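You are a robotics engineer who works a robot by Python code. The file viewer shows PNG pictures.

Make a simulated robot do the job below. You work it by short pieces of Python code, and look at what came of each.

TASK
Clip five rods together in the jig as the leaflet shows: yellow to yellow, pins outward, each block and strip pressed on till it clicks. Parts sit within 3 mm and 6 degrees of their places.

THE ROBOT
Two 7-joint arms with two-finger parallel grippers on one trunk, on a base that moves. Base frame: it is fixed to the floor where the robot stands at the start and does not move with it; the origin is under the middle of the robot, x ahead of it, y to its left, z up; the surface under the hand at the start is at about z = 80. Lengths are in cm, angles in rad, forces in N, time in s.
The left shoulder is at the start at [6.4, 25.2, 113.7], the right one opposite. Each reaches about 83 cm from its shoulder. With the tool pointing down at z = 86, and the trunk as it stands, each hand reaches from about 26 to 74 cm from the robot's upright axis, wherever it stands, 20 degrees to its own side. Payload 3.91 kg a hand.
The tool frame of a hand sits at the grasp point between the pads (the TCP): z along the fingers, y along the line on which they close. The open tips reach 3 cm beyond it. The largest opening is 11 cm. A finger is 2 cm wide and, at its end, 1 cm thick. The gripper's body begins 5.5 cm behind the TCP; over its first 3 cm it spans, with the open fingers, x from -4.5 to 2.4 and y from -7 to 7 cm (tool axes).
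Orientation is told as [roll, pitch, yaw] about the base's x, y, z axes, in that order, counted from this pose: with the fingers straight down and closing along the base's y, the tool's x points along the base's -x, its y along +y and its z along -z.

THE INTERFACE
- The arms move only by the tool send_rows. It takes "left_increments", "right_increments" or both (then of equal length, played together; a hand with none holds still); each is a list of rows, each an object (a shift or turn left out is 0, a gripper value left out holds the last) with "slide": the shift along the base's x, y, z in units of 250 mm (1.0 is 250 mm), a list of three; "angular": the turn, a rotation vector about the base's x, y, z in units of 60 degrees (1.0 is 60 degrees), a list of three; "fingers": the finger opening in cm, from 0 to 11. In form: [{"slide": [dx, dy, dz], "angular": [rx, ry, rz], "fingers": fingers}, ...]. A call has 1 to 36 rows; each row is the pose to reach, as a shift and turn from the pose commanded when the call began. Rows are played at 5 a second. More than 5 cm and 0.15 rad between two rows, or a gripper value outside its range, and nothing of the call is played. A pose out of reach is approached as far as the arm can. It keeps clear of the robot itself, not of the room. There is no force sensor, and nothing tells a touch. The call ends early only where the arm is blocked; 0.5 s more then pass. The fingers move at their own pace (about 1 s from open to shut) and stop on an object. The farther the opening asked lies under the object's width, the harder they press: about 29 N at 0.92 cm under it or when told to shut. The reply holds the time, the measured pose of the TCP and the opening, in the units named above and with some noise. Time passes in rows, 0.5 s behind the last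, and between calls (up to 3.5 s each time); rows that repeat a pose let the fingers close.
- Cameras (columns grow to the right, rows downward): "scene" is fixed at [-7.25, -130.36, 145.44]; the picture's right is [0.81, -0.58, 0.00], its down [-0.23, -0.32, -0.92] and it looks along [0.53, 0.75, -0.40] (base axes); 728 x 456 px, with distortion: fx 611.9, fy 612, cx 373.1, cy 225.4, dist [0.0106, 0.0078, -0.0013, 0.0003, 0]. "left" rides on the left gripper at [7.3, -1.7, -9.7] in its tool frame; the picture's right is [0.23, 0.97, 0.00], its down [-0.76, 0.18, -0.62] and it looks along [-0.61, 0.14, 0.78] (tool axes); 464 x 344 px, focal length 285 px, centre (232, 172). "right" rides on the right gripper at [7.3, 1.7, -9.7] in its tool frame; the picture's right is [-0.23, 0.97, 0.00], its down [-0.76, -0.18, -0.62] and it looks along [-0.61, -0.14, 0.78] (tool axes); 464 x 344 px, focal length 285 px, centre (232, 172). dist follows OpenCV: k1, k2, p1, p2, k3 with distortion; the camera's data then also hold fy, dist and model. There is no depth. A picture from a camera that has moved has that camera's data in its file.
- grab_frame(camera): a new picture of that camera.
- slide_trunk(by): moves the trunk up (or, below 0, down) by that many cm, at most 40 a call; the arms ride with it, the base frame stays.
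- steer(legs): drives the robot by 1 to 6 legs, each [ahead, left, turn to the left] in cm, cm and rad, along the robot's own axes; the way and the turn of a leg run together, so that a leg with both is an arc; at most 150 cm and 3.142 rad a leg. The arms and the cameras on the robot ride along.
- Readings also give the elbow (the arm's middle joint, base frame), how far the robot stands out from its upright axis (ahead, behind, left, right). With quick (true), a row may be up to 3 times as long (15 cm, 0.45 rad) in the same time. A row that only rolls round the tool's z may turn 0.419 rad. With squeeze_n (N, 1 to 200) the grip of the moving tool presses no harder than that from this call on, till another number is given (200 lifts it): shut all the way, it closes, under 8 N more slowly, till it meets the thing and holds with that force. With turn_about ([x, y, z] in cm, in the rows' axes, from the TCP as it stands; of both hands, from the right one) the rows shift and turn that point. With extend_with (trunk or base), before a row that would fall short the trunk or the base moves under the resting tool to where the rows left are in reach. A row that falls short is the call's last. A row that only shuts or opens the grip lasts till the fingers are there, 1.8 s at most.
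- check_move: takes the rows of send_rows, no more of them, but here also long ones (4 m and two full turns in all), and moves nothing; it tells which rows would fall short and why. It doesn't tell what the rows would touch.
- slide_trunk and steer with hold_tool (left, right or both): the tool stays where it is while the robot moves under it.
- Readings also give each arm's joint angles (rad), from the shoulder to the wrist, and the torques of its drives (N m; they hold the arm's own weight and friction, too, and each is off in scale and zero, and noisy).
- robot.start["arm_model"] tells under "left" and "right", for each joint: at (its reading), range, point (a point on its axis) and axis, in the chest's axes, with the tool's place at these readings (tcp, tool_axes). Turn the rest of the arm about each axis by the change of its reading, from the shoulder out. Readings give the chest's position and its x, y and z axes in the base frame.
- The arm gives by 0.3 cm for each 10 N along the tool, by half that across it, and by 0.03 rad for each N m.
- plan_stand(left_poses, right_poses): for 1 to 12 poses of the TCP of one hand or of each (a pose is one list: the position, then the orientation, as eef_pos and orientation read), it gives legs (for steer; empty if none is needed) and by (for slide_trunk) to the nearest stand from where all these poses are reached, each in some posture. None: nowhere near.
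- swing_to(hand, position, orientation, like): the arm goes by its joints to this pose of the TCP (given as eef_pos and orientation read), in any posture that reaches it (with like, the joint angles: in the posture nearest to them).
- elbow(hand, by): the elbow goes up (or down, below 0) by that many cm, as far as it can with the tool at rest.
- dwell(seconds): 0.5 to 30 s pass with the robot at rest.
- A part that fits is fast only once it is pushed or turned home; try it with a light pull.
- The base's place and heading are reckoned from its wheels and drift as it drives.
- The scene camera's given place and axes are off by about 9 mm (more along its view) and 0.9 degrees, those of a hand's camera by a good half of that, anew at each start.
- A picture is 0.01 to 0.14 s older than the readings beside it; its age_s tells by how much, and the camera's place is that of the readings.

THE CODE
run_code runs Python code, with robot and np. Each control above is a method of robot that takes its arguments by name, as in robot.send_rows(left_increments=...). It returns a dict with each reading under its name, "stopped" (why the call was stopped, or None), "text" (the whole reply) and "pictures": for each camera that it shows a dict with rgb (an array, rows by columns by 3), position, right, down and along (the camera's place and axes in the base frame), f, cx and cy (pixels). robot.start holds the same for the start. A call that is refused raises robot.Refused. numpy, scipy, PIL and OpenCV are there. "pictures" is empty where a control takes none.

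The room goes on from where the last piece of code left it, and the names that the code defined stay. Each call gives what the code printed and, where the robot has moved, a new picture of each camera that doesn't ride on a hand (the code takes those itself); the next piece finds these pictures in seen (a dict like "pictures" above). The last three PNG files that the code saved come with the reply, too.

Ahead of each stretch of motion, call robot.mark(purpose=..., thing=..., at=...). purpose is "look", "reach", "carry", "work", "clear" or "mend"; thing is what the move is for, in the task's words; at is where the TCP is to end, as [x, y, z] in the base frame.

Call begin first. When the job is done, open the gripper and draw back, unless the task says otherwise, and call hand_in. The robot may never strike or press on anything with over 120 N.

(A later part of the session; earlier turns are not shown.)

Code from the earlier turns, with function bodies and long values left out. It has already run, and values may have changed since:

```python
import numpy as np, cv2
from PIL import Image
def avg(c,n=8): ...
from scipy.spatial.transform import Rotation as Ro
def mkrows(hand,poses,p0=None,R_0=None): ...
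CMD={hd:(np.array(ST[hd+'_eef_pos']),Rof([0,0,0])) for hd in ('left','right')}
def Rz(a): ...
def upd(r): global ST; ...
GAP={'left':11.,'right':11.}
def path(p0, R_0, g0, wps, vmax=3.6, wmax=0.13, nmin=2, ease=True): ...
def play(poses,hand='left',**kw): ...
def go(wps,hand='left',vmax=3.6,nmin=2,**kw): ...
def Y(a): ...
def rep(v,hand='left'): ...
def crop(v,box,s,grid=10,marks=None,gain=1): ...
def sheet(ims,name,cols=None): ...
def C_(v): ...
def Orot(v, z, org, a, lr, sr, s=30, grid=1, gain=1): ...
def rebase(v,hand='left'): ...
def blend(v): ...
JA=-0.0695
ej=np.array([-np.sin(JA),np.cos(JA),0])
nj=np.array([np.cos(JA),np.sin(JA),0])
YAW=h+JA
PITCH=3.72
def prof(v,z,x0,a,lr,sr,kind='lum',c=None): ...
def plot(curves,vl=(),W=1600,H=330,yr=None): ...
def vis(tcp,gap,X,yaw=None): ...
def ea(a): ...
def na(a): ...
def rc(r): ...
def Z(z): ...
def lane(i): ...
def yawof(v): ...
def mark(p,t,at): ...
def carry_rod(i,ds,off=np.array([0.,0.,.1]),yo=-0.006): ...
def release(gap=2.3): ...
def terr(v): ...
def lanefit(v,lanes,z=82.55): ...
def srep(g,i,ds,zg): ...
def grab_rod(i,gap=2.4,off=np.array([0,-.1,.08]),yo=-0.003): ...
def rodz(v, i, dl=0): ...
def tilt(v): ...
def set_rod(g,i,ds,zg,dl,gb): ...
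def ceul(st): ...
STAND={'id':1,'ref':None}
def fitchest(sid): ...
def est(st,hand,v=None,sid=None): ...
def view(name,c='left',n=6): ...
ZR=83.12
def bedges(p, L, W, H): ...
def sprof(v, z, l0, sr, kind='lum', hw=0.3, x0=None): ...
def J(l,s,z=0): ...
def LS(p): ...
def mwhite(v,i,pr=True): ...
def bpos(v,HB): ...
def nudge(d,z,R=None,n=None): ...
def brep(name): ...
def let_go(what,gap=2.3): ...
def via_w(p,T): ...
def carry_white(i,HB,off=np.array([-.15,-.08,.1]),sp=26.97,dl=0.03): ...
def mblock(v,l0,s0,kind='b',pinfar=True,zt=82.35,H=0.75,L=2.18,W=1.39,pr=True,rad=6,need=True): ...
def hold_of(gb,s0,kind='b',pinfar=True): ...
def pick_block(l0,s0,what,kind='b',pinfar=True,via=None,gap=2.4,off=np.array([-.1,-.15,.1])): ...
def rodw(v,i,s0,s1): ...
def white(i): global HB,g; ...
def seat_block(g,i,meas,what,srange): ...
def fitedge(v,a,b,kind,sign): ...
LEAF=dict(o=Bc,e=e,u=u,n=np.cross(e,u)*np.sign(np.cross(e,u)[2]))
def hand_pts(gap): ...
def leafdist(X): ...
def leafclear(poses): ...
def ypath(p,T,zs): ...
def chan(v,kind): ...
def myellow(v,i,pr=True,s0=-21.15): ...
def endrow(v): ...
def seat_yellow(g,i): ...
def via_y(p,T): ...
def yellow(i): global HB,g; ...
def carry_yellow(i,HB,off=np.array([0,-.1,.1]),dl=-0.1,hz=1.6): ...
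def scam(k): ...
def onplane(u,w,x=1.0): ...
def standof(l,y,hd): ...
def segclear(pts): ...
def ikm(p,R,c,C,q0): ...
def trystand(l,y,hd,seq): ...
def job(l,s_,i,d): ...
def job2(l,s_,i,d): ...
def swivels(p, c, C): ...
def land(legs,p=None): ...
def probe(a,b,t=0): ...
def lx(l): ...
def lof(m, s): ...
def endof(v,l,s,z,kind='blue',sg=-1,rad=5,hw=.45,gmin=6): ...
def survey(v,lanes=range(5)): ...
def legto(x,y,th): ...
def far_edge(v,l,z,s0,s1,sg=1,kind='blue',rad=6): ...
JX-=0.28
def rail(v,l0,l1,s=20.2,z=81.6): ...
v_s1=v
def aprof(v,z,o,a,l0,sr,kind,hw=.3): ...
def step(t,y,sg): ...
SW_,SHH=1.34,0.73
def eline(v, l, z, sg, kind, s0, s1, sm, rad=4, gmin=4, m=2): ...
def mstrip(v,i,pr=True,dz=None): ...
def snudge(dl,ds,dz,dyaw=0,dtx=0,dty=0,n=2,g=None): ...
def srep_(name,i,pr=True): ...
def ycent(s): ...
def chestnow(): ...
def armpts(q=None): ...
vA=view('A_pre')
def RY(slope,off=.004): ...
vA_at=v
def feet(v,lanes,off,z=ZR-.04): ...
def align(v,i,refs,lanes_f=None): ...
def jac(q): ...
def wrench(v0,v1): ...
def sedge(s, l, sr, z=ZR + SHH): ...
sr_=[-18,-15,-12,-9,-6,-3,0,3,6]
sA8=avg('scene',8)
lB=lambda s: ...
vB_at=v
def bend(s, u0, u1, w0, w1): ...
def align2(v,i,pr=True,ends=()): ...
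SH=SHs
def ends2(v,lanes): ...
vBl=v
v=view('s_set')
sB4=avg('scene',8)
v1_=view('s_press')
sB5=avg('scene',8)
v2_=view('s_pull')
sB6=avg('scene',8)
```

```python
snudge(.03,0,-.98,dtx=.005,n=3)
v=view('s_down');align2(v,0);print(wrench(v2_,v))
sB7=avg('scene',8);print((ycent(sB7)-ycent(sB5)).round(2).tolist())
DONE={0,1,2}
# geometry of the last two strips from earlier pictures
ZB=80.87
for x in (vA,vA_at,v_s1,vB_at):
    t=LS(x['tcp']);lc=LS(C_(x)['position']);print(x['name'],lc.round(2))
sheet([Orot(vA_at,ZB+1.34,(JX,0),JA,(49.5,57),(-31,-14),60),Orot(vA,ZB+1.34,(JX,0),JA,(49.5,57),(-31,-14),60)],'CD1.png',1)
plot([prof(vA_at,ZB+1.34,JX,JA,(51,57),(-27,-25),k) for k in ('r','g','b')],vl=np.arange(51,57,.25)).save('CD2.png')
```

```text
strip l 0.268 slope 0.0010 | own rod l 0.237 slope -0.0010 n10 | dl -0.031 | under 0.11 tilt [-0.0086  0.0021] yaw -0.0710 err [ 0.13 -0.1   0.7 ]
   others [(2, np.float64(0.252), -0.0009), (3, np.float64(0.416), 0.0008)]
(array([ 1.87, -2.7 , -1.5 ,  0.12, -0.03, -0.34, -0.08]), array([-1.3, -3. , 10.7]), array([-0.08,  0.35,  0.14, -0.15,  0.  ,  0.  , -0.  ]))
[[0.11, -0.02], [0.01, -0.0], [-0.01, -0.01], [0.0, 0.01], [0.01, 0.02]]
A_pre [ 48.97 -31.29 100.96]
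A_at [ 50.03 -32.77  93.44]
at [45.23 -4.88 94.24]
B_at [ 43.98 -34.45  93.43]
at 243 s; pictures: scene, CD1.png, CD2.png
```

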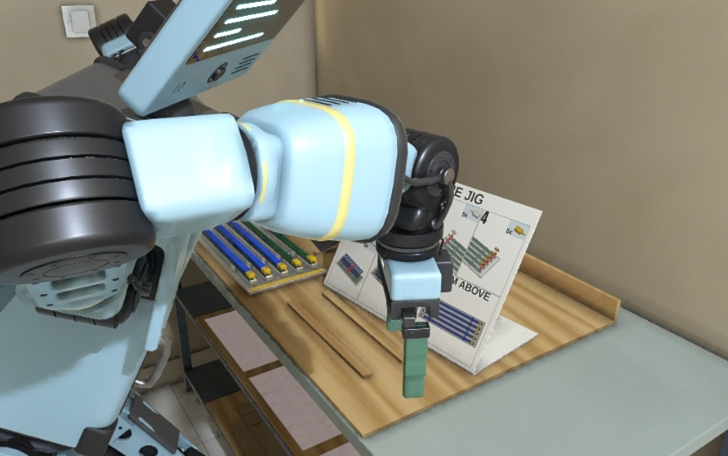

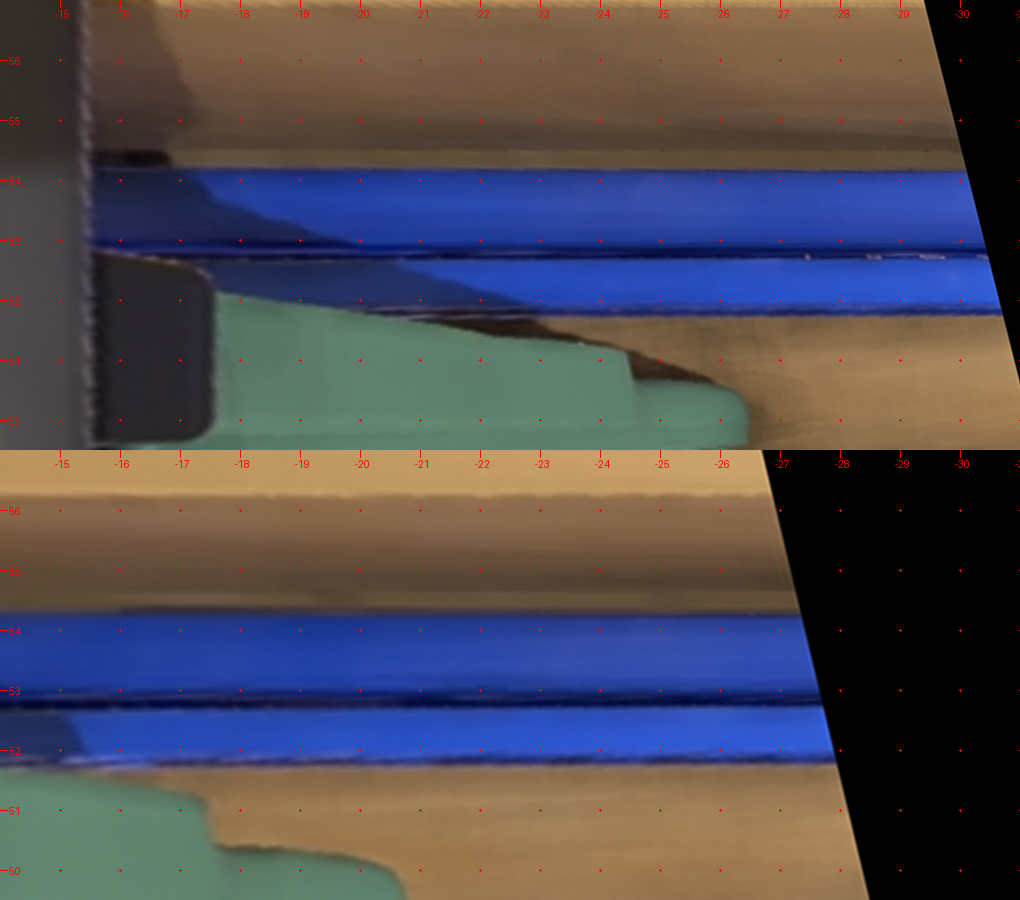

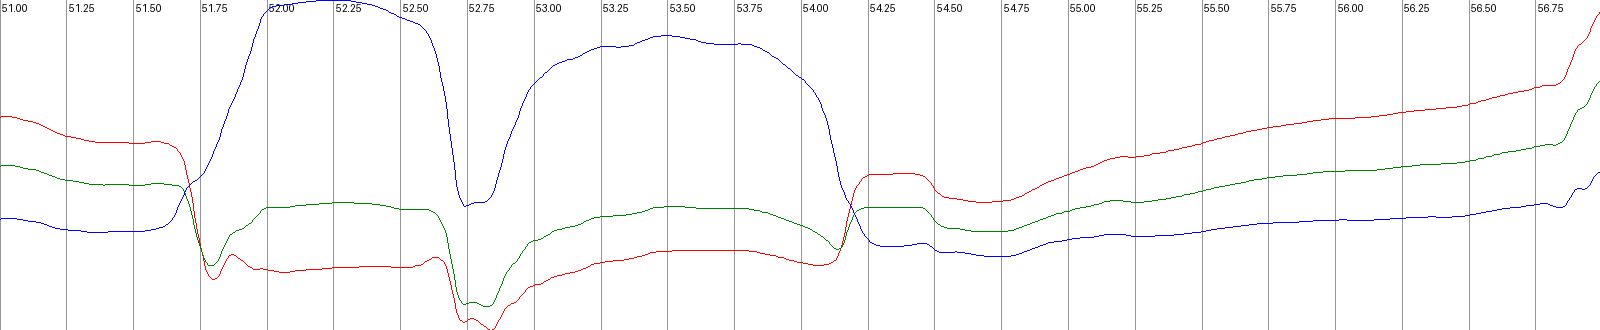

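```python
Rb=Y(YAW+.002)
for (y,hd_) in ((-30,-42),(-26,-42),(-26,-45),(-23,-45),(-28,-48)):
    c,C,x=standof(-29.7,y,hd_);sh=c+C@[2,25.2,0];print('stand',round(x,1),y,hd_,sh.round(1))
    for nm,(l,s,z) in dict(C20=(52.3,-20,84.8),C12=(52.3,-11,84.8),D2=(52.2,-2.1,84.3),D3=(52.2,2.8,84.3),L4a=(11.4,17.3,86.6),L4b=(11.4,22.3,86.6),L5a=(15.1,17.3,86.6),L5b=(15.1,22.3,86.6)).items():
        print('    ',nm,'d %.1f'%np.linalg.norm(J(l,s,z+19.1)-sh),swivels(J(l,s,z),c,C))
```

```text
stand 11.2 -30 -42 [ 32.6 -15.3 113.5]
     C20 d 62.6 err 0.00 room 0.61 j6 1.40 j5 -1.56 j2 0.90 j4 0.65
     C12 d 62.6 err 0.00 room 0.61 j6 1.39 j5 -1.54 j2 1.04 j4 0.64
     D2 d 63.9 err 0.00 room 0.35 j6 1.39 j5 -1.48 j2 1.06 j4 0.39
     D3 d 65.2 err 0.67 room 0.15 j6 1.38 j5 -1.47 j2 1.03 j4 0.19
     L4a d 40.1 err 0.00 room 0.11 j6 0.75 j5 -1.28 j2 2.45 j4 1.98
     L4b d 44.3 err 0.00 room 0.12 j6 0.83 j5 -1.21 j2 2.45 j4 1.81
     L5a d 42.1 err 0.00 room 0.15 j6 1.03 j5 -1.45 j2 2.42 j4 1.90
     L5b d 46.2 err 0.00 room 0.20 j6 0.89 j5 -1.21 j2 2.37 j4 1.73
stand 11.5 -26 -42 [ 32.9 -11.3 113.5]
     C20 d 62.9 err 0.00 room 0.56 j6 1.41 j5 -1.58 j2 0.81 j4 0.60
     C12 d 62.4 err 0.00 room 0.61 j6 1.40 j5 -1.55 j2 0.99 j4 0.67
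     D2 d 63.2 err 0.00 room 0.52 j6 1.38 j5 -1.50 j2 1.07 j4 0.55
     D3 d 64.1 err 0.00 room 0.28 j6 1.39 j5 -1.47 j2 1.03 j4 0.31
     L4a d 36.8 err 0.00 room 0.11 j6 0.74 j5 -1.39 j2 2.45 j4 2.11
     L4b d 40.9 err 0.00 room 0.12 j6 0.76 j5 -1.26 j2 2.45 j4 1.95
     L5a d 39.0 err 0.00 room 0.16 j6 1.00 j5 -1.49 j2 2.41 j4 2.03
     L5b d 42.9 err 0.00 room 0.15 j6 1.04 j5 -1.44 j2 2.42 j4 1.87
stand 11.5 -26 -45 [ 33.6 -12.5 113.5]
     C20 d 62.0 err 0.00 room 0.61 j6 1.40 j5 -1.57 j2 0.94 j4 0.72
     C12 d 61.7 err 0.00 room 0.62 j6 1.39 j5 -1.54 j2 1.10 j4 0.76
     D2 d 62.6 err 0.00 room 0.61 j6 1.37 j5 -1.48 j2 1.19 j4 0.65
     D3 d 63.6 err 0.00 room 0.44 j6 1.37 j5 -1.45 j2 1.18 j4 0.47
     L4a d 37.2 err 0.00 room 0.11 j6 0.54 j5 -1.19 j2 2.46 j4 2.10
     L4b d 41.4 err 0.00 room 0.11 j6 0.61 j5 -1.05 j2 2.45 j4 1.93
     L5a d 39.3 err 0.00 room 0.12 j6 0.86 j5 -1.39 j2 2.45 j4 2.01
     L5b d 43.3 err 0.00 room 0.12 j6 0.88 j5 -1.29 j2 2.45 j4 1.85
stand 11.7 -23 -45 [ 33.8  -9.5 113.5]
     C20 d 62.4 err 0.00 room 0.60 j6 1.41 j5 -1.58 j2 0.87 j4 0.67
     C12 d 61.6 err 0.00 room 0.61 j6 1.40 j5 -1.56 j2 1.06 j4 0.76
     D2 d 62.1 err 0.00 room 0.64 j6 1.37 j5 -1.50 j2 1.17 j4 0.71
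     D3 d 62.9 err 0.00 room 0.56 j6 1.37 j5 -1.47 j2 1.19 j4 0.60
     L4a d 34.8 err 0.00 room 0.11 j6 0.54 j5 -1.32 j2 2.46 j4 2.19
     L4b d 38.9 err 0.00 room 0.11 j6 0.56 j5 -1.12 j2 2.46 j4 2.03
     L5a d 37.0 err 0.00 room 0.12 j6 0.90 j5 -1.48 j2 2.45 j4 2.10
     L5b d 40.9 err 0.00 room 0.12 j6 0.86 j5 -1.34 j2 2.45 j4 1.95
stand 11.4 -28 -48 [ 34.2 -15.7 113.5]
     C20 d 61.0 err 0.00 room 0.62 j6 1.39 j5 -1.56 j2 1.09 j4 0.83
     C12 d 61.1 err 0.00 room 0.64 j6 1.37 j5 -1.51 j2 1.23 j4 0.82
     D2 d 62.5 err 0.00 room 0.63 j6 1.35 j5 -1.44 j2 1.30 j4 0.66
     D3 d 63.8 err 0.00 room 0.40 j6 1.37 j5 -1.40 j2 1.26 j4 0.44
     L4a d 39.4 err 0.00 room 0.11 j6 0.45 j5 -0.88 j2 2.46 j4 2.01
     L4b d 43.8 err 0.00 room 0.11 j6 0.56 j5 -0.81 j2 2.45 j4 1.83
     L5a d 41.4 err 0.00 room 0.11 j6 0.67 j5 -1.14 j2 2.45 j4 1.93
     L5b d 45.5 err 0.00 room 0.12 j6 0.76 j5 -1.07 j2 2.45 j4 1.76
at 243 s; pictures: none, as the robot has not moved
```

```python
p,R=CMD['left'];mark('clear','blue strip',p+Z(5))
play([(p+Z(.35),R,2.3)])
go([(p+Z(2.6),R,2.3),(p+[3,-4,6],R,2.2)])
vw=view('pre_drive');rep(vw)
leg=legto(11.45,-24,np.radians(-45));print(leg)
mark('reach','blue strip',J(52.3,-12,84.85))
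r=upd(robot.steer(legs=[leg]));print(r['text'])
STAND['k0']=STAND[2][1];STAND['id']=3
vd=view('post_drive');rebase(vd);rep(vd)
Image.fromarray(vd['rgb']).resize((1392,1032),Image.LANCZOS).save('post_drive.png')
```

```text
pre_drive tcp [48.13 18.14 92.19] [-0.0026 -0.002   1.4989] err [ 0.35 -0.14  0.24] [-0.0052 -0.0061 -0.0075] read-cam [-0.05 -0.06 -0.01] gap 2.26 t 245.2 
   q [0.993, 2.449, -1.702, 1.869, -0.745, 0.668, -2.157] tau [-3.8, 14.38, 3.14, -3.72, -0.09, 0.03, -0.05] elb [30.93, 5.99, 133.62] chest [14.55, -41.02, 114.4]
[-8.539480121114643, 11.724030955312909, -0.24539816339744824]
time_s: 247.3
left_eef_pos: [61.26, 21.54, 92.17]
left_orientation: [-0.004, 0.001, 1.248]
left_finger_gap: 2.26
left_joint angles: [0.995, 2.45, -1.703, 1.868, -0.744, 0.672, -2.159]
left_joint torques: [-3.89, 14.99, 3.42, -3.66, -0.08, 0.05, -0.03]
left_elbow: [41.76, 14.33, 133.99]
right_eef_pos: [15.37, -75.83, 108.94]
right_orientation: [0.0, 0.001, -0.796]
right_finger_gap: 11.01
right_joint angles: [0.155, 2.203, 0.492, 2.084, 2.147, -1.37, 0.712]
right_joint torques: [7.72, 8.06, 5.45, -4.43, -0.02, 0.1, -0.07]
right_elbow: [-14.71, -71.02, 132.66]
trunk travel left (down, up): [-39.8, 11.6]
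robot x, y, heading: [10.96, -24.23, -0.796]
stands out: [45.3, 29.2, 73.6, 59.3]
chest position: [14.07, -27.33, 114.43]
chest axes: [[0.6242, -0.6365, -0.453], [0.7139, 0.7003, -0.0003], [0.3174, -0.3233, 0.8915]]
post_drive tcp [61.32 21.64 92.23] [-0.0036  0.0006  1.248 ] err [0. 0. 0.] [0. 0. 0.] read-cam [-0.06 -0.1  -0.06] gap 2.26 t 247.3 
   q [0.995, 2.45, -1.703, 1.868, -0.744, 0.672, -2.159] tau [-3.89, 14.99, 3.42, -3.66, -0.08, 0.05, -0.03] elb [41.76, 14.33, 133.99] chest [14.07, -27.33, 114.43]
at 247 s; pictures: scene, post_drive.png
```

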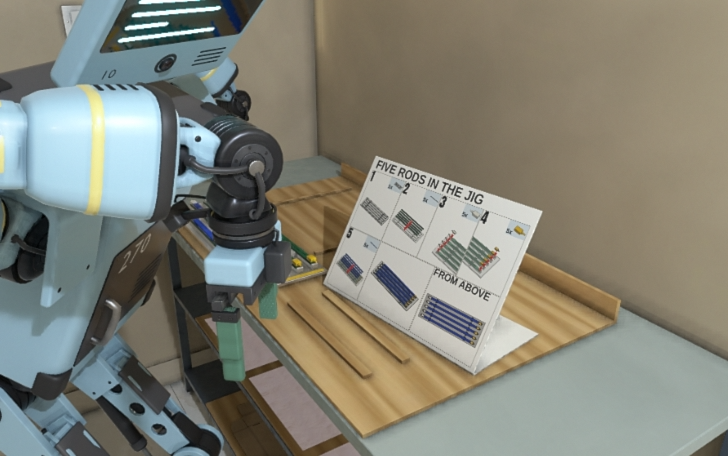

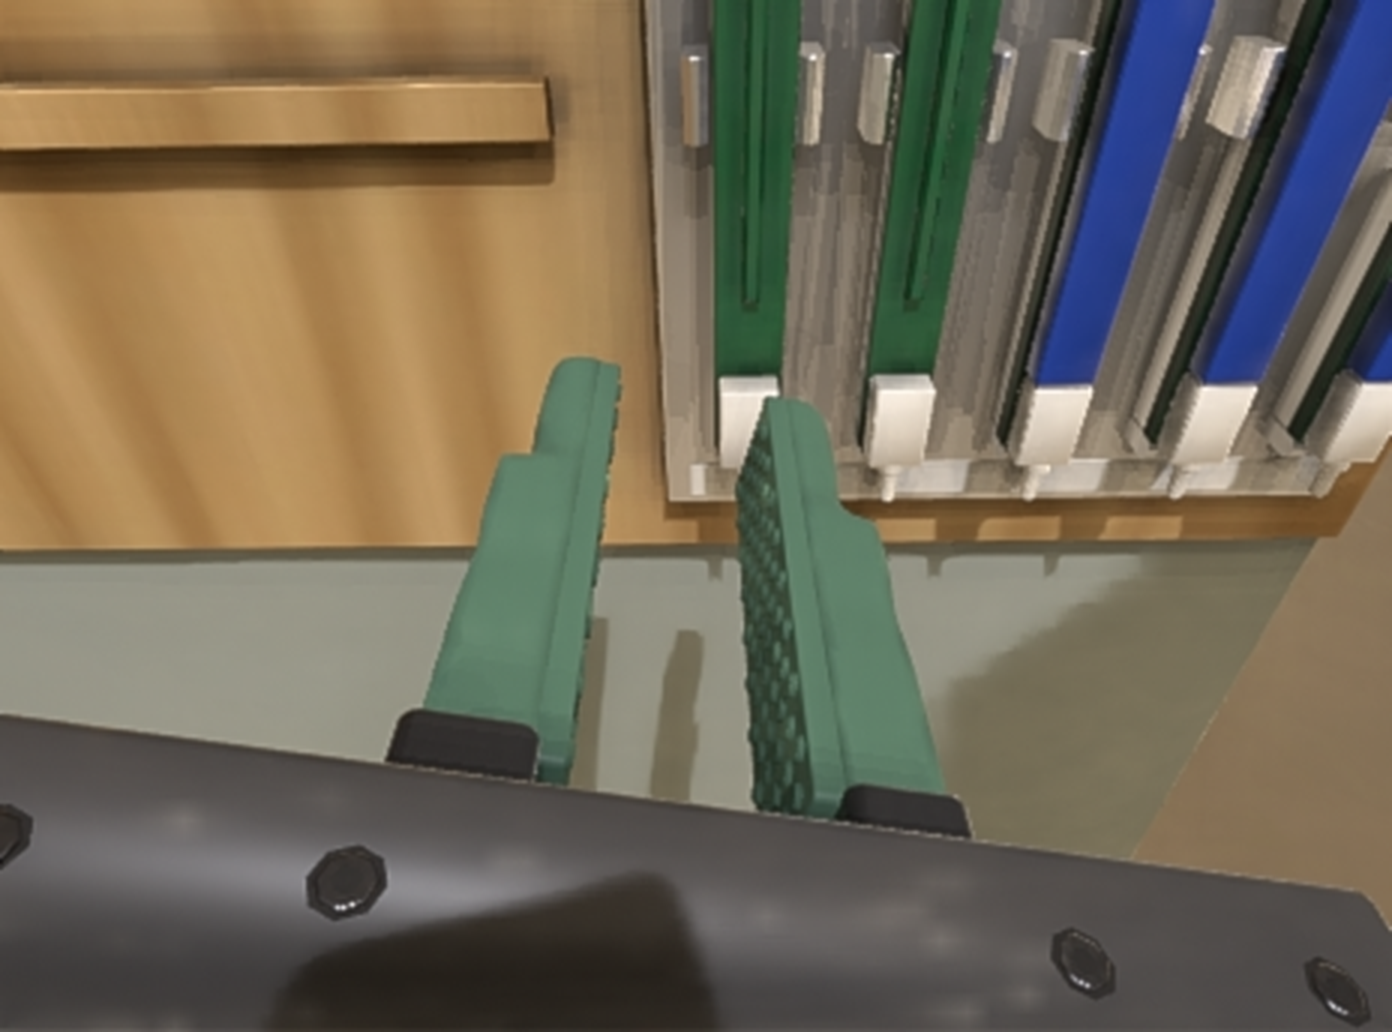

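```python
def loc(v):
    t=LS(v['tcp']);lc=LS(C_(v)['position'])[0];o=[]
    for j in range(5):
        sg=1 if j*PITCH>lc else -1
        if j in DONE: e=eline(v,j*PITCH+.2+sg*.67,ZR+SHH,sg,'blue',10,25.3,22,rad=8);w=.67
        else: e=eline(v,j*PITCH+.2+sg*.805,ZR,sg,'green',10,25.3,22,rad=8);w=.805
        o.append((j+1,round(float(e[0]-sg*w-j*PITCH),3),round(float(e[1]),4),e[2]))
    print(v['name'],o)
    print('   ends',[round(float(endof(v,j*PITCH+.22,25.9,ZR+SHH,'nr',-1,hw=.35,rad=7)),3) for j in (0,1,2)],'feet',[round(float(endof(v,j*PITCH+.2,26,ZR,'b',1,hw=.3,rad=7)),3) for j in (3,4)])
    X=rail(v,19,34,s=20.7,z=81.55)
    if len(X)>2: print('   rail',np.polyfit(X[:,0]-20,X[:,1],1).round(4),len(X))
loc(vw);loc(vd)
```

```text
pre_drive [(1, 0.216, -0.0005, 14), (2, 0.188, 0.0007, 17), (3, 0.355, 0.0017, 14), (4, 0.241, -0.0011, 14), (5, 0.195, -0.0047, 13)]
   ends [nan, 25.869, nan] feet [25.941, 25.947]
post_drive [(1, nan, nan, 0), (2, 0.224, 0.0077, 8), (3, 0.397, 0.009, 12), (4, 0.387, 0.01, 12), (5, 0.348, 0.0061, 11)]
   ends [nan, 25.423, 25.391] feet [nan, nan]
at 247 s; pictures: none, as the robot has not moved
```

```python
def reframe(dl,ds,k,l0=6,s0=22):
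    global JO_,JA,nj,ej,YAW,LEAF
    o_old=J(0,0);o_new=J(dl-k*s0,ds+k*l0);Rr=Rz(-k)
    LEAF={'o':o_new+Rr@(LEAF['o']-o_old),**{n:Rr@LEAF[n] for n in('e','u','n')}}
    JO_=o_new;JA-=k;YAW-=k;nj=na(JA);ej=ea(JA)
JO_=np.array([JX,0,0.])
def J(l,s,z=0): return JO_+l*nj+s*ej+Z(z)
def LS(p): d=np.array(p)-JO_;return np.array([d@nj,d@ej,d[2]])
def OR(v,z,lr,sr,s=40,**k): return Orot(v,z,JO_[:2],JA,lr,sr,s,**k)
reframe(.09,-.47,.009);loc(vd)
Rb=Y(YAW+.003);p,R=CMD['left']
tg=J(52.2,-14,89.6)
wps=[(J(36,6,91.5),Y(YAW-.08),2.0),(J(49,-10.5,91),Rb,1.8),(tg,Rb,1.7)]
ps=path(p,R,GAP['left'],wps);print(leafclear(ps),len(ps),robot.check_move(left_increments=mkrows('left',ps+[(tg-Z(5),Rb,None)]))['text'][:200])
play(ps)
vC=view('C_pre');rep(vC);print(LS(vC['tcp']),'arm axis to leaflet %.1f'%segclear(armpts()))
Image.fromarray(vC['rgb']).resize((1392,1032),Image.LANCZOS).save('C_pre.png')
OR(vC,ZB+1.34,(48,58),(-22,4),55).save('C_pre2.png')
```

```text
post_drive [(1, nan, nan, 0), (2, 0.131, -0.0017, 7), (3, 0.303, -0.0001, 12), (4, 0.291, 0.0005, 11), (5, 0.255, -0.0033, 11)]
   ends [nan, 25.877, 25.877] feet [25.904, 25.921]
   rail [ 0.0014 20.8533] 15
19.829429094928148 17 every row is in reach
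C_pre tcp [ 93.78 -18.53  89.66] [0.0011 0.0028 1.4908] err [-0.11 -0.07  0.06] [-0.0027  0.0013 -0.0045] read-cam [ 0.04 -0.03 -0.04] gap 1.75 t 251.1 
   q [-0.689, 2.334, 0.173, 0.834, -0.513, 1.107, -1.319] tau [19.22, 5.65, 2.38, -5.27, -0.21, -0.07, 0.04] elb [66.29, -10.28, 120.13] chest [14.24, -27.38, 114.32]
[ 52.09475467 -14.07690375  89.66372748] arm axis to leaflet 19.8
at 251 s; pictures: scene, C_pre.png, C_pre2.png
```

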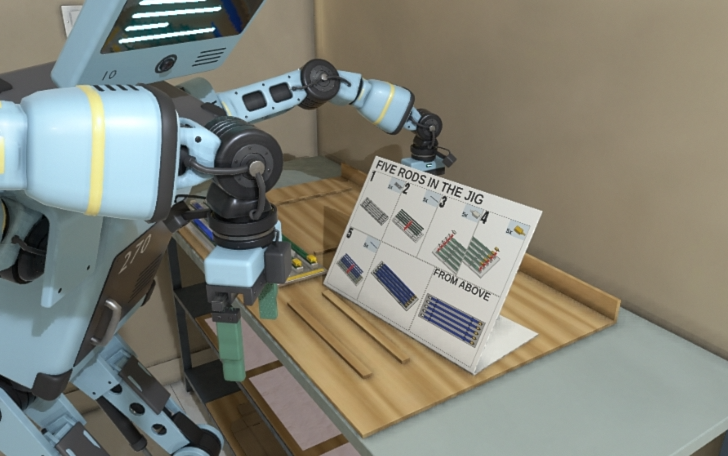

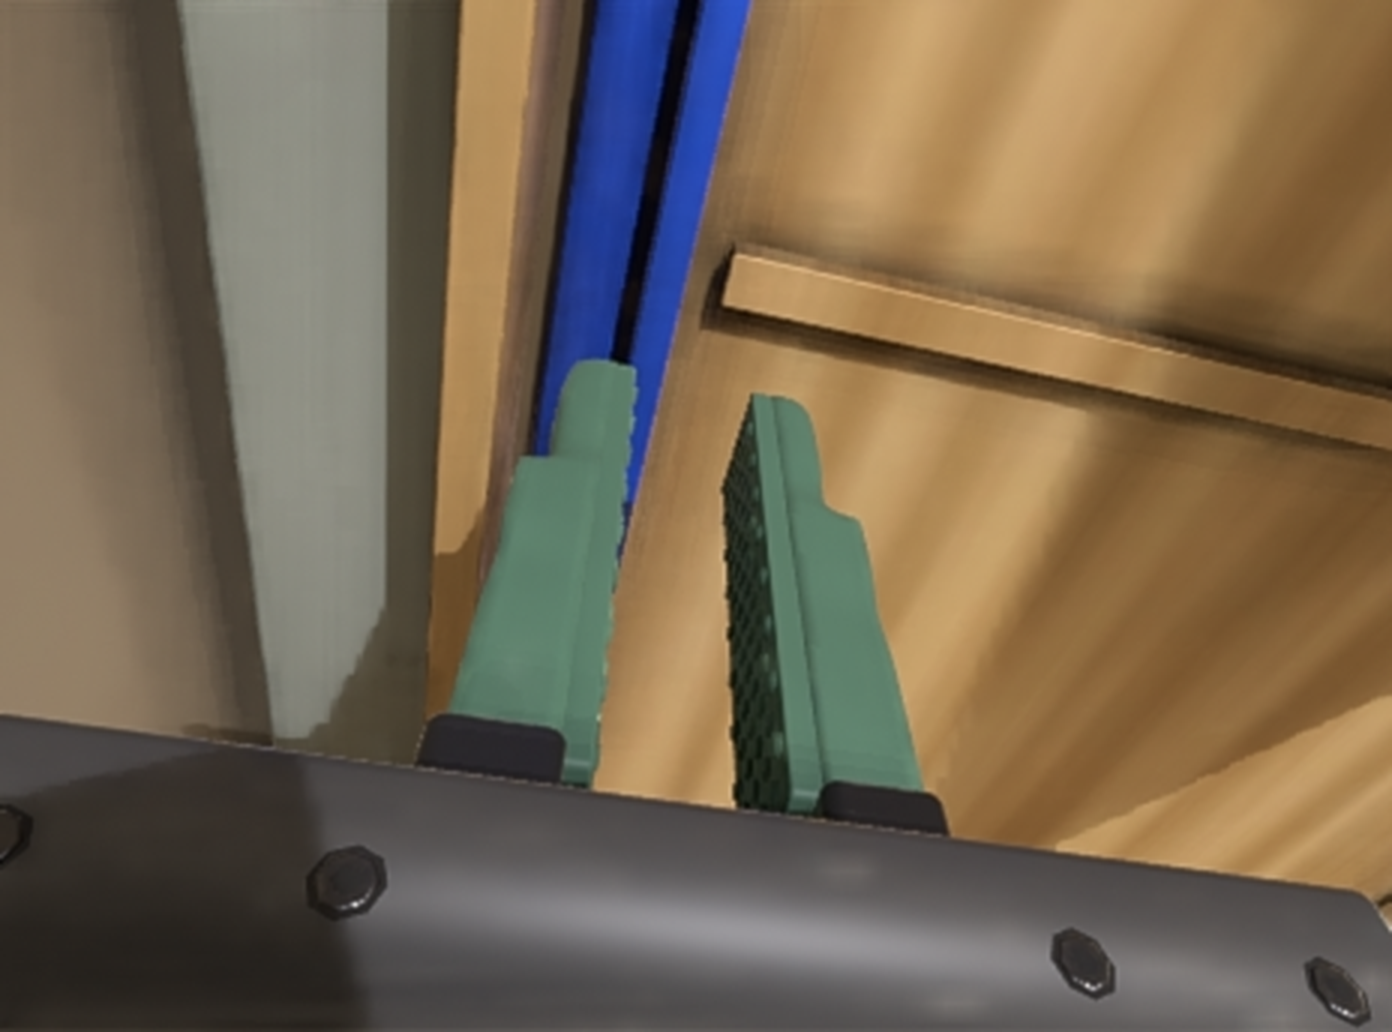

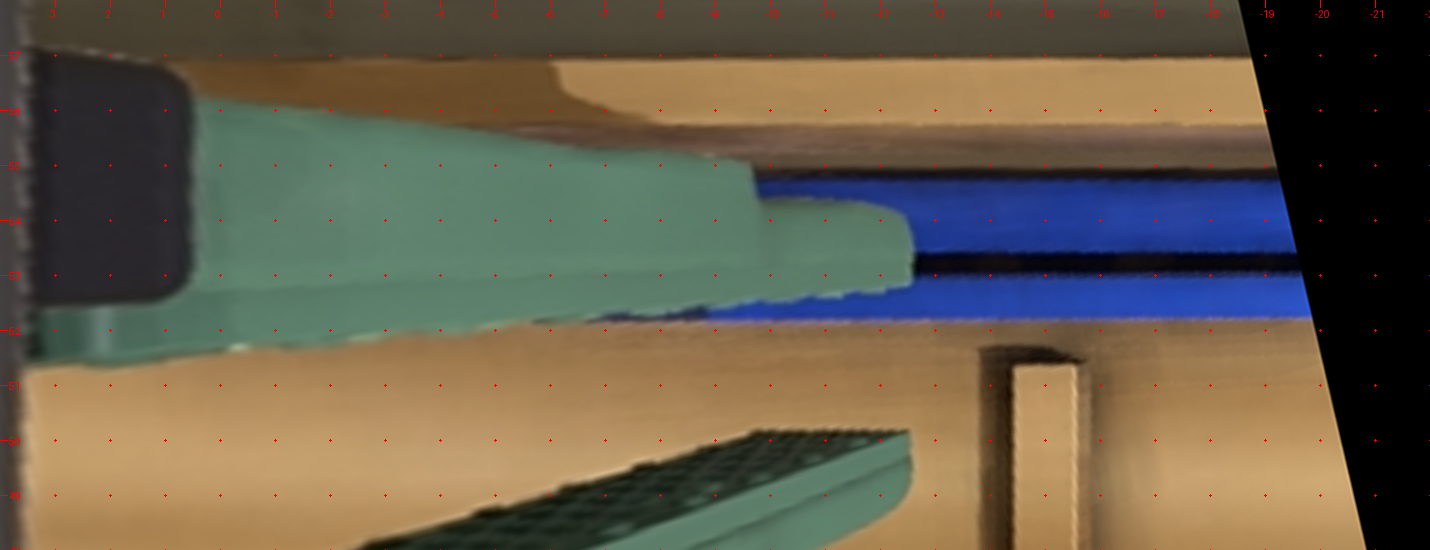

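```python
eC=eline(vC,52.2,ZB+1.34,-1,'blue',-21,-10,-18,rad=6);print(eC)
RC=Ro.from_rotvec([.003,0,0]).as_matrix()@Y(YAW-eC[1]+.004)
tg=J(eC[0]+.37,-18,84.82)-[-.02,-.05,.08]
ps=path(*CMD['left'],1.7,[(tg+Z(2.2),RC,1.6),(tg,RC,1.6)],vmax=2.5);print(robot.check_move(left_increments=mkrows('left',ps))['text'][:200])
play(ps)
v=view('C_at');rep(v);t=LS(v['tcp']);print(t,'arm axis to leaflet %.1f'%segclear(armpts()),wrench(vC,v))
e=eline(v,52.2,ZB+1.34,-1,'blue',-25,-10,t[1],rad=8);print(e,e[0]+.37-t[0],JA-e[1]-yawof(v))
Image.fromarray(v['rgb']).resize((1392,1032),Image.LANCZOS).save('C_at.png')
```

```text
(np.float64(52.20376155588618), np.float64(-0.005894251055728014), 15)
every row is in reach
C_at tcp [ 94.1  -22.57  84.78] [-0.0034 -0.0052  1.4991] err [ 0.13 -0.15  0.04] [ 0.002  -0.0037 -0.0031] read-cam [-0.08 -0.09 -0.  ] gap 1.66 t 252.5 
   q [-0.911, 2.426, 0.262, 0.67, -0.44, 1.093, -1.304] tau [20.57, 2.06, 1.94, -5.38, -0.07, -0.07, -0.02] elb [66.33, -14.42, 115.36] chest [14.23, -27.38, 114.32]
[ 52.73021031 -18.08623252  84.78224968] arm axis to leaflet 14.8 (array([ 1.35, -3.59, -0.44, -0.11,  0.14,  0.  , -0.06]), array([ 2.6, -5.2, -5. ]), array([ 0.51,  0.07,  0.07, -0.26, -0.  , -0.  ,  0.  ]))
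(np.float64(52.17129630918043), np.float64(-0.005056554282466266), 21) -0.18891399716927282 -0.0017719528922198052
at 252 s; pictures: scene, C_at.png
```

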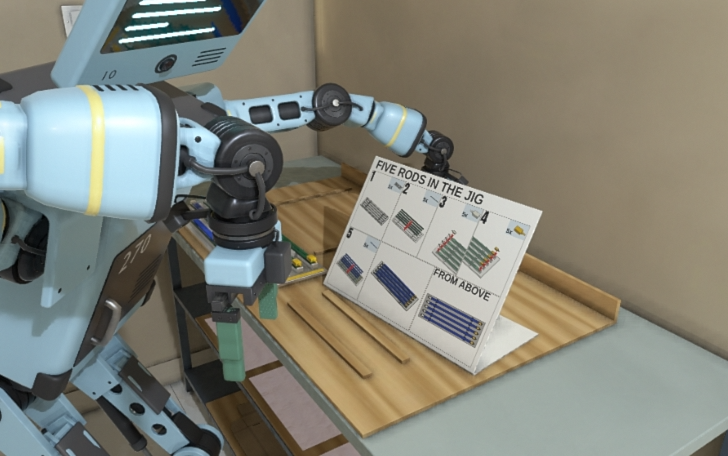

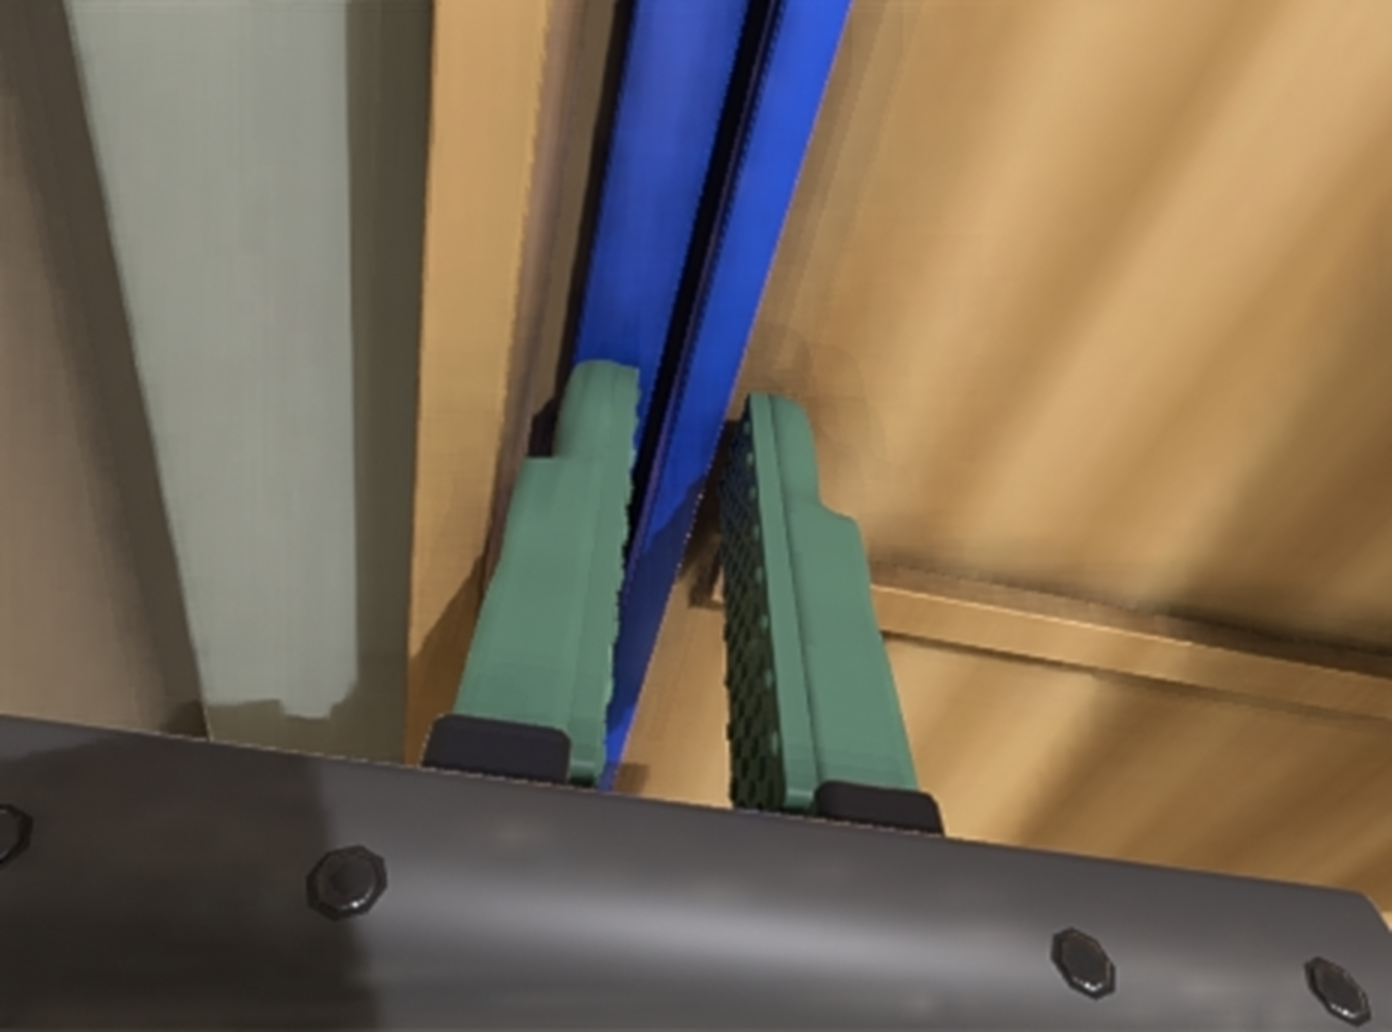

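```python
p,R=CMD['left'];q=p-.22*nj+Z(.03)
play([(q,R,1.35),(q,R,0.0),(q,R,0.0)])
vg=view('C_grip');rep(vg);t=LS(vg['tcp']);print(t)
e=eline(vg,t[0]-.37,ZB+1.34,-1,'blue',-25,-10,t[1],rad=8);print(e,e[0]+.37-t[0],JA-e[1]-yawof(vg))
crop(vg,(120,0,340,270),4).save('C_grip.png')
```

```text
C_grip tcp [ 93.9  -22.59  84.75] [-0.0026 -0.0042  1.4986] err [ 0.15 -0.19 -0.02] [ 0.001  -0.0028 -0.0036] read-cam [ 0.07 -0.05 -0.01] gap 0.69 t 253.3 
   q [-0.894, 2.421, 0.255, 0.7, -0.447, 1.079, -1.295] tau [19.63, 2.21, 1.8, -5.83, -0.17, 0.04, 0.0] elb [66.24, -14.55, 115.43] chest [14.23, -27.38, 114.32]
[ 52.52983844 -18.12378198  84.74616402]
(np.float64(52.14882104317091), np.float64(-0.006549333835226937), 12) -0.011017395372519445 0.0002183640587632013
at 253 s; pictures: scene, C_grip.png
```

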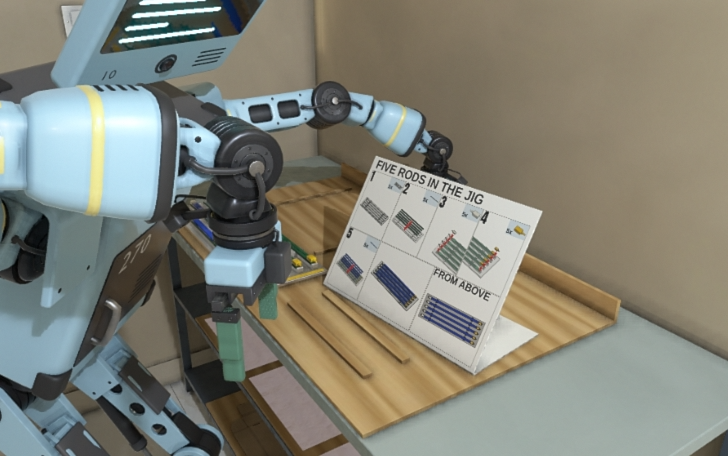

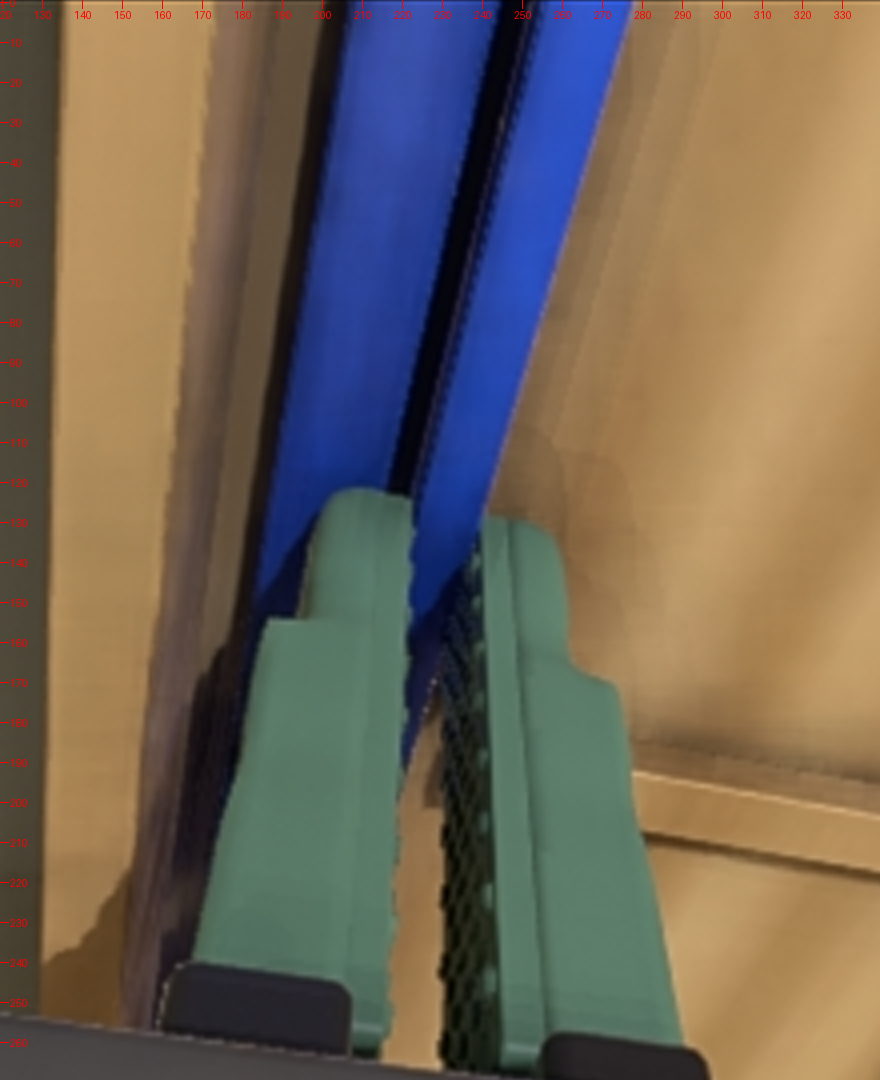

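```python
dzC=vg['tcp'][2]-ZB;p,R=CMD['left'];Rs=Ro.from_rotvec([.003,.002,0]).as_matrix()@Y(YAW+.004)
tg=J(27,5.1,81.6+dzC)
mark('carry','blue strip',tg)
wps=[(p+Z(1.9)-.15*nj,R,None),(J(47,-7,87.4),Rs,None),(J(37,2.5,87.4),Rs,None),(tg+Z(1.1)+.6*nj,Rs,None),(tg+Z(-.05),Rs,None)]
ps=path(p,R,0.,wps);print(len(ps),robot.check_move(left_increments=mkrows('left',ps))['text'][:200])
play(ps)
v=view('C_rail');rep(v);t=LS(v['tcp']);print(t,t[2]-dzC-81.6,tilt(v),tilt(vg))
e=eline(v,t[0]-.37,t[2]-dzC+1.34,-1,'blue',t[1]-7,t[1]+8,t[1],rad=8);print(e,e[0]+.37-t[0])
sC=avg('scene',6)
sheet([crop(v,(0,0,464,300),2,grid=0),crop(sC,(260,170,380,260),7,grid=0)],'C_rail.png')
```

```text
13 every row is in reach
C_rail tcp [70.27  2.73 85.55] [ 0.0054 -0.0035  1.4981] err [0.01 0.17 0.12] [0.0009 0.0031 0.0018] read-cam [ 0.03 -0.09  0.02] gap 0.69 t 256.4 
   q [0.326, 2.244, -1.011, 1.974, -0.803, 0.421, -1.307] tau [6.22, 15.1, 1.59, -2.14, -0.06, 0.08, -0.14] elb [56.36, 5.44, 131.61] chest [14.21, -27.38, 114.34]
[26.99496732  5.27216611 85.55091836] 0.07475433843879387 [0.00385419 0.00510222] [ 0.00396374 -0.00286005]
(np.float64(26.595346733224204), np.float64(-0.007863782551228672), 12) -0.02962058202371054
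at 256 s; pictures: scene, C_rail.png
```

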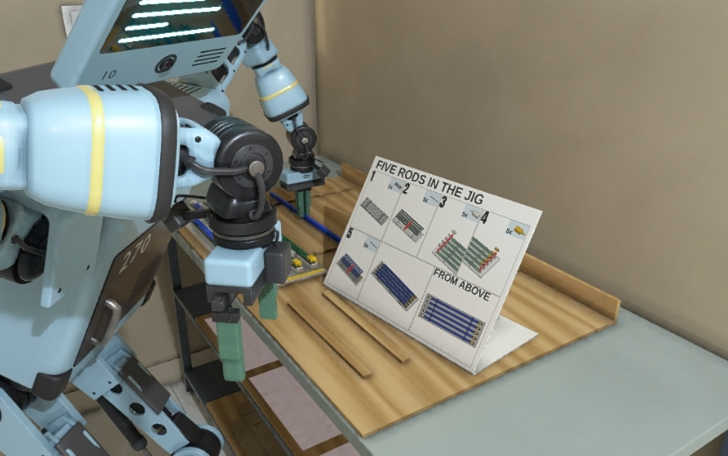

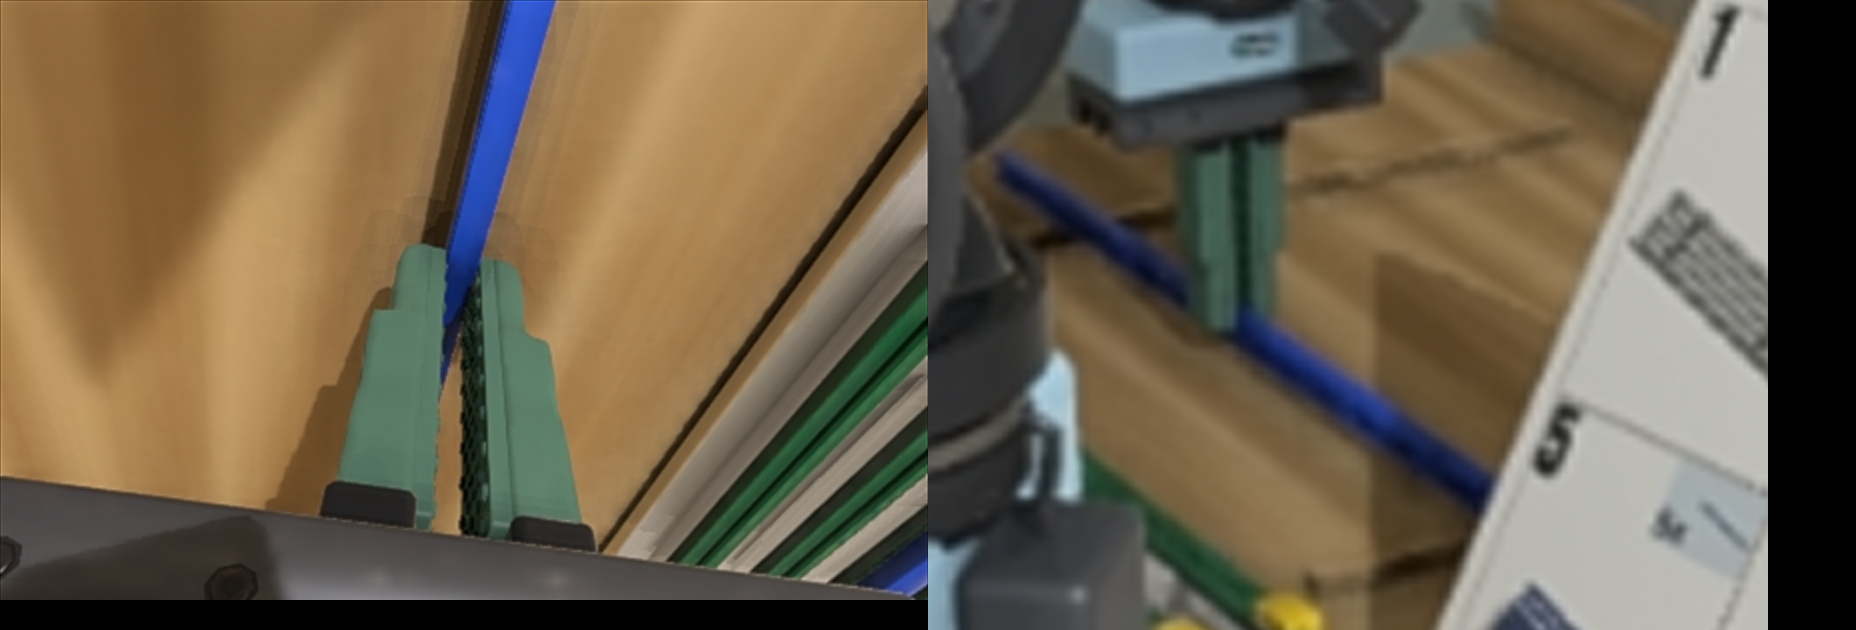

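```python
p,R=CMD['left'];mark('work','blue strip',p-2.0*nj+Z(.2))
p0_=p-Z(.1)
play([(p0_,R,0.0),(p0_,R,2.6)])
play([(p0_-d*nj+Z(z),R,2.6) for d,z in ((.7,0),(1.2,.1),(1.65,.22),(2.05,.3))])
v=view('C_tip');rep(v);t=LS(v['tcp']);print(t)
sC=avg('scene',6)
sheet([crop(v,(0,0,464,300),2,grid=0),crop(sC,(260,170,380,260),7,grid=0)],'C_tip.png')
OR(v,82.33,(21,30),(-2,16),60).save('C_tip2.png')
```

```text
C_tip tcp [68.27  2.81 85.62] [ 0.0041 -0.0043  1.4977] err [ 0.05  0.09 -0.  ] [0.0016 0.0017 0.0014] read-cam [-0.12 -0.02 -0.02] gap 2.58 t 258.5 
   q [0.33, 2.278, -1.051, 2.046, -0.817, 0.361, -1.295] tau [5.34, 16.11, 1.6, -2.18, -0.1, 0.02, -0.04] elb [55.81, 4.82, 132.88] chest [14.23, -27.38, 114.34]
[24.99275951  5.19209617 85.62167106]
at 258 s; pictures: scene, C_tip.png, C_tip2.png
```

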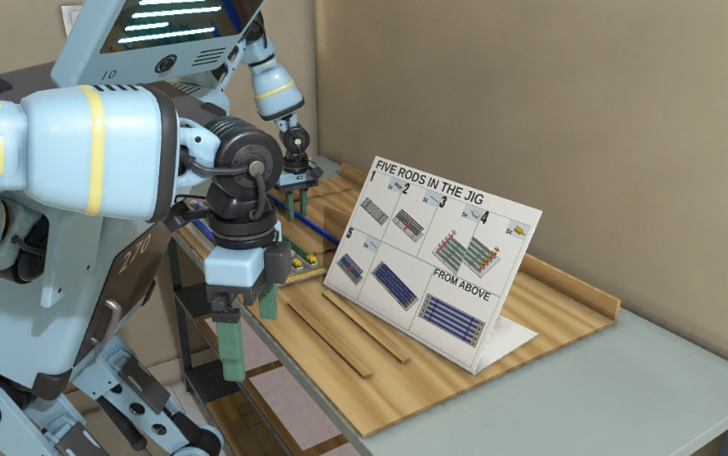

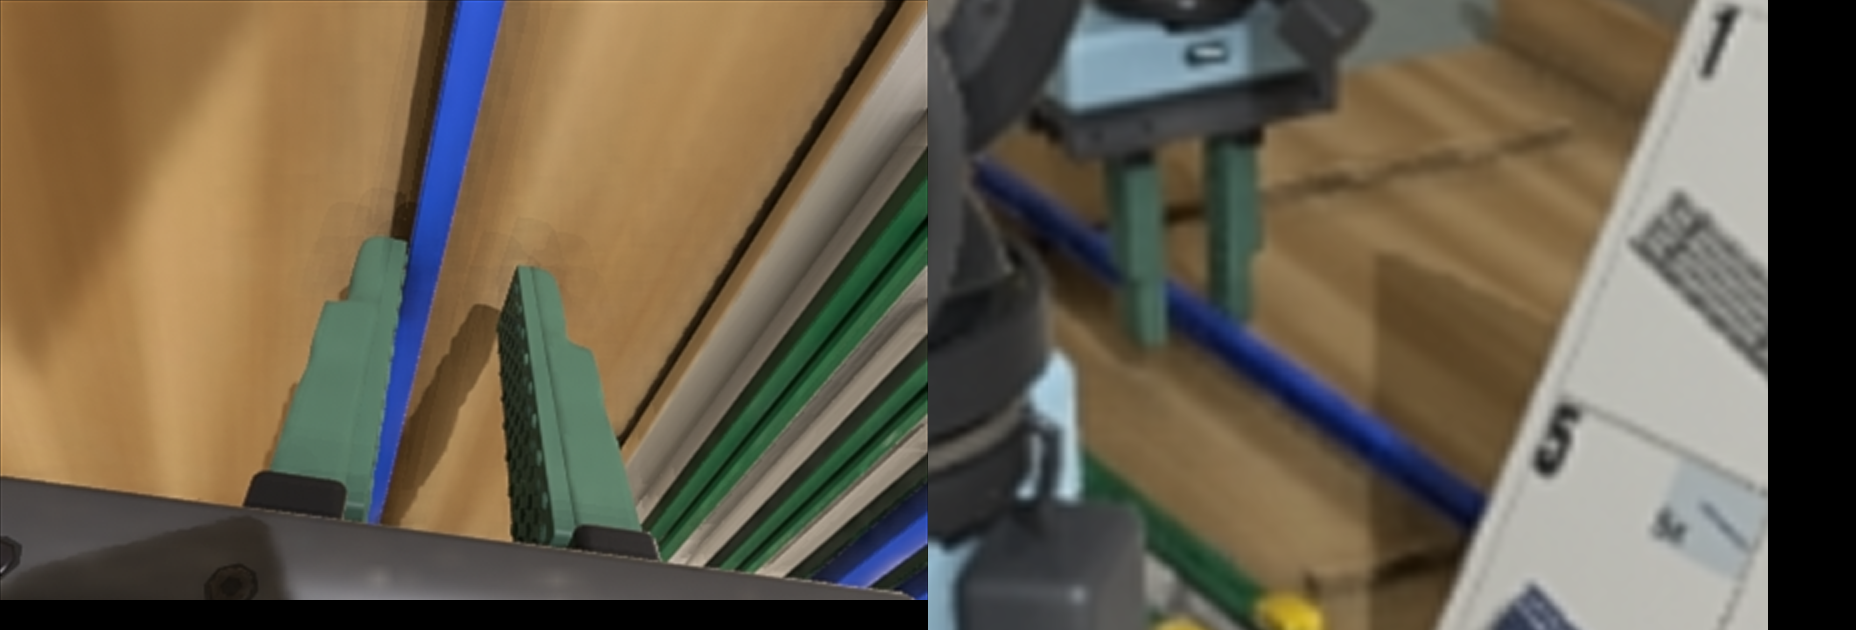

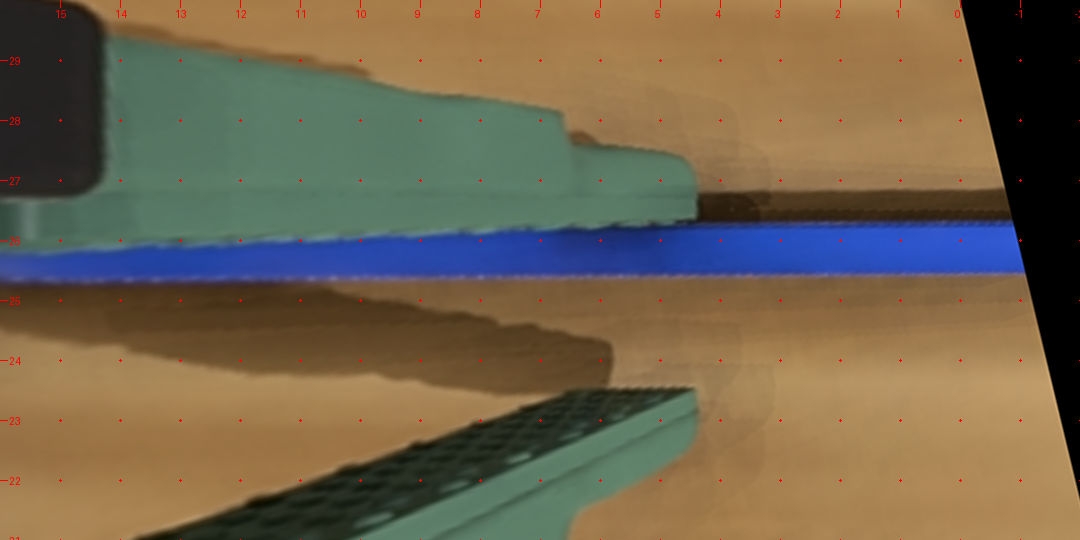

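```python
p,R=CMD['left'];mark('work','blue strip',p-1.15*nj+Z(.5))
play([(p-d*nj+Z(z),R,2.6) for d,z in ((.06,.2),(.3,.36),(.65,.46),(1.15,.5))])
v=view('C_tip');rep(v);t=LS(v['tcp']);print(t)
sC=avg('scene',6)
sheet([crop(v,(0,0,464,300),2,grid=0),crop(sC,(260,170,380,260),7,grid=0)],'C_tip3.png')
OR(v,82.33,(21,30),(-2,16),60).save('C_tip4.png')
```

```text
C_tip tcp [67.14  2.77 86.11] [ 0.0042 -0.0033  1.4976] err [ 0.07 -0.04 -0.02] [0.0006 0.002  0.0013] read-cam [-0.02 -0.03 -0.07] gap 2.58 t 259.7 
   q [0.344, 2.306, -1.075, 2.091, -0.82, 0.339, -1.293] tau [4.45, 15.85, 1.68, -2.05, -0.14, 0.03, 0.01] elb [55.0, 4.88, 133.45] chest [14.23, -27.38, 114.34]
[23.87222101  5.06793957 86.1054895 ]
at 260 s; pictures: scene, C_tip3.png, C_tip4.png
```

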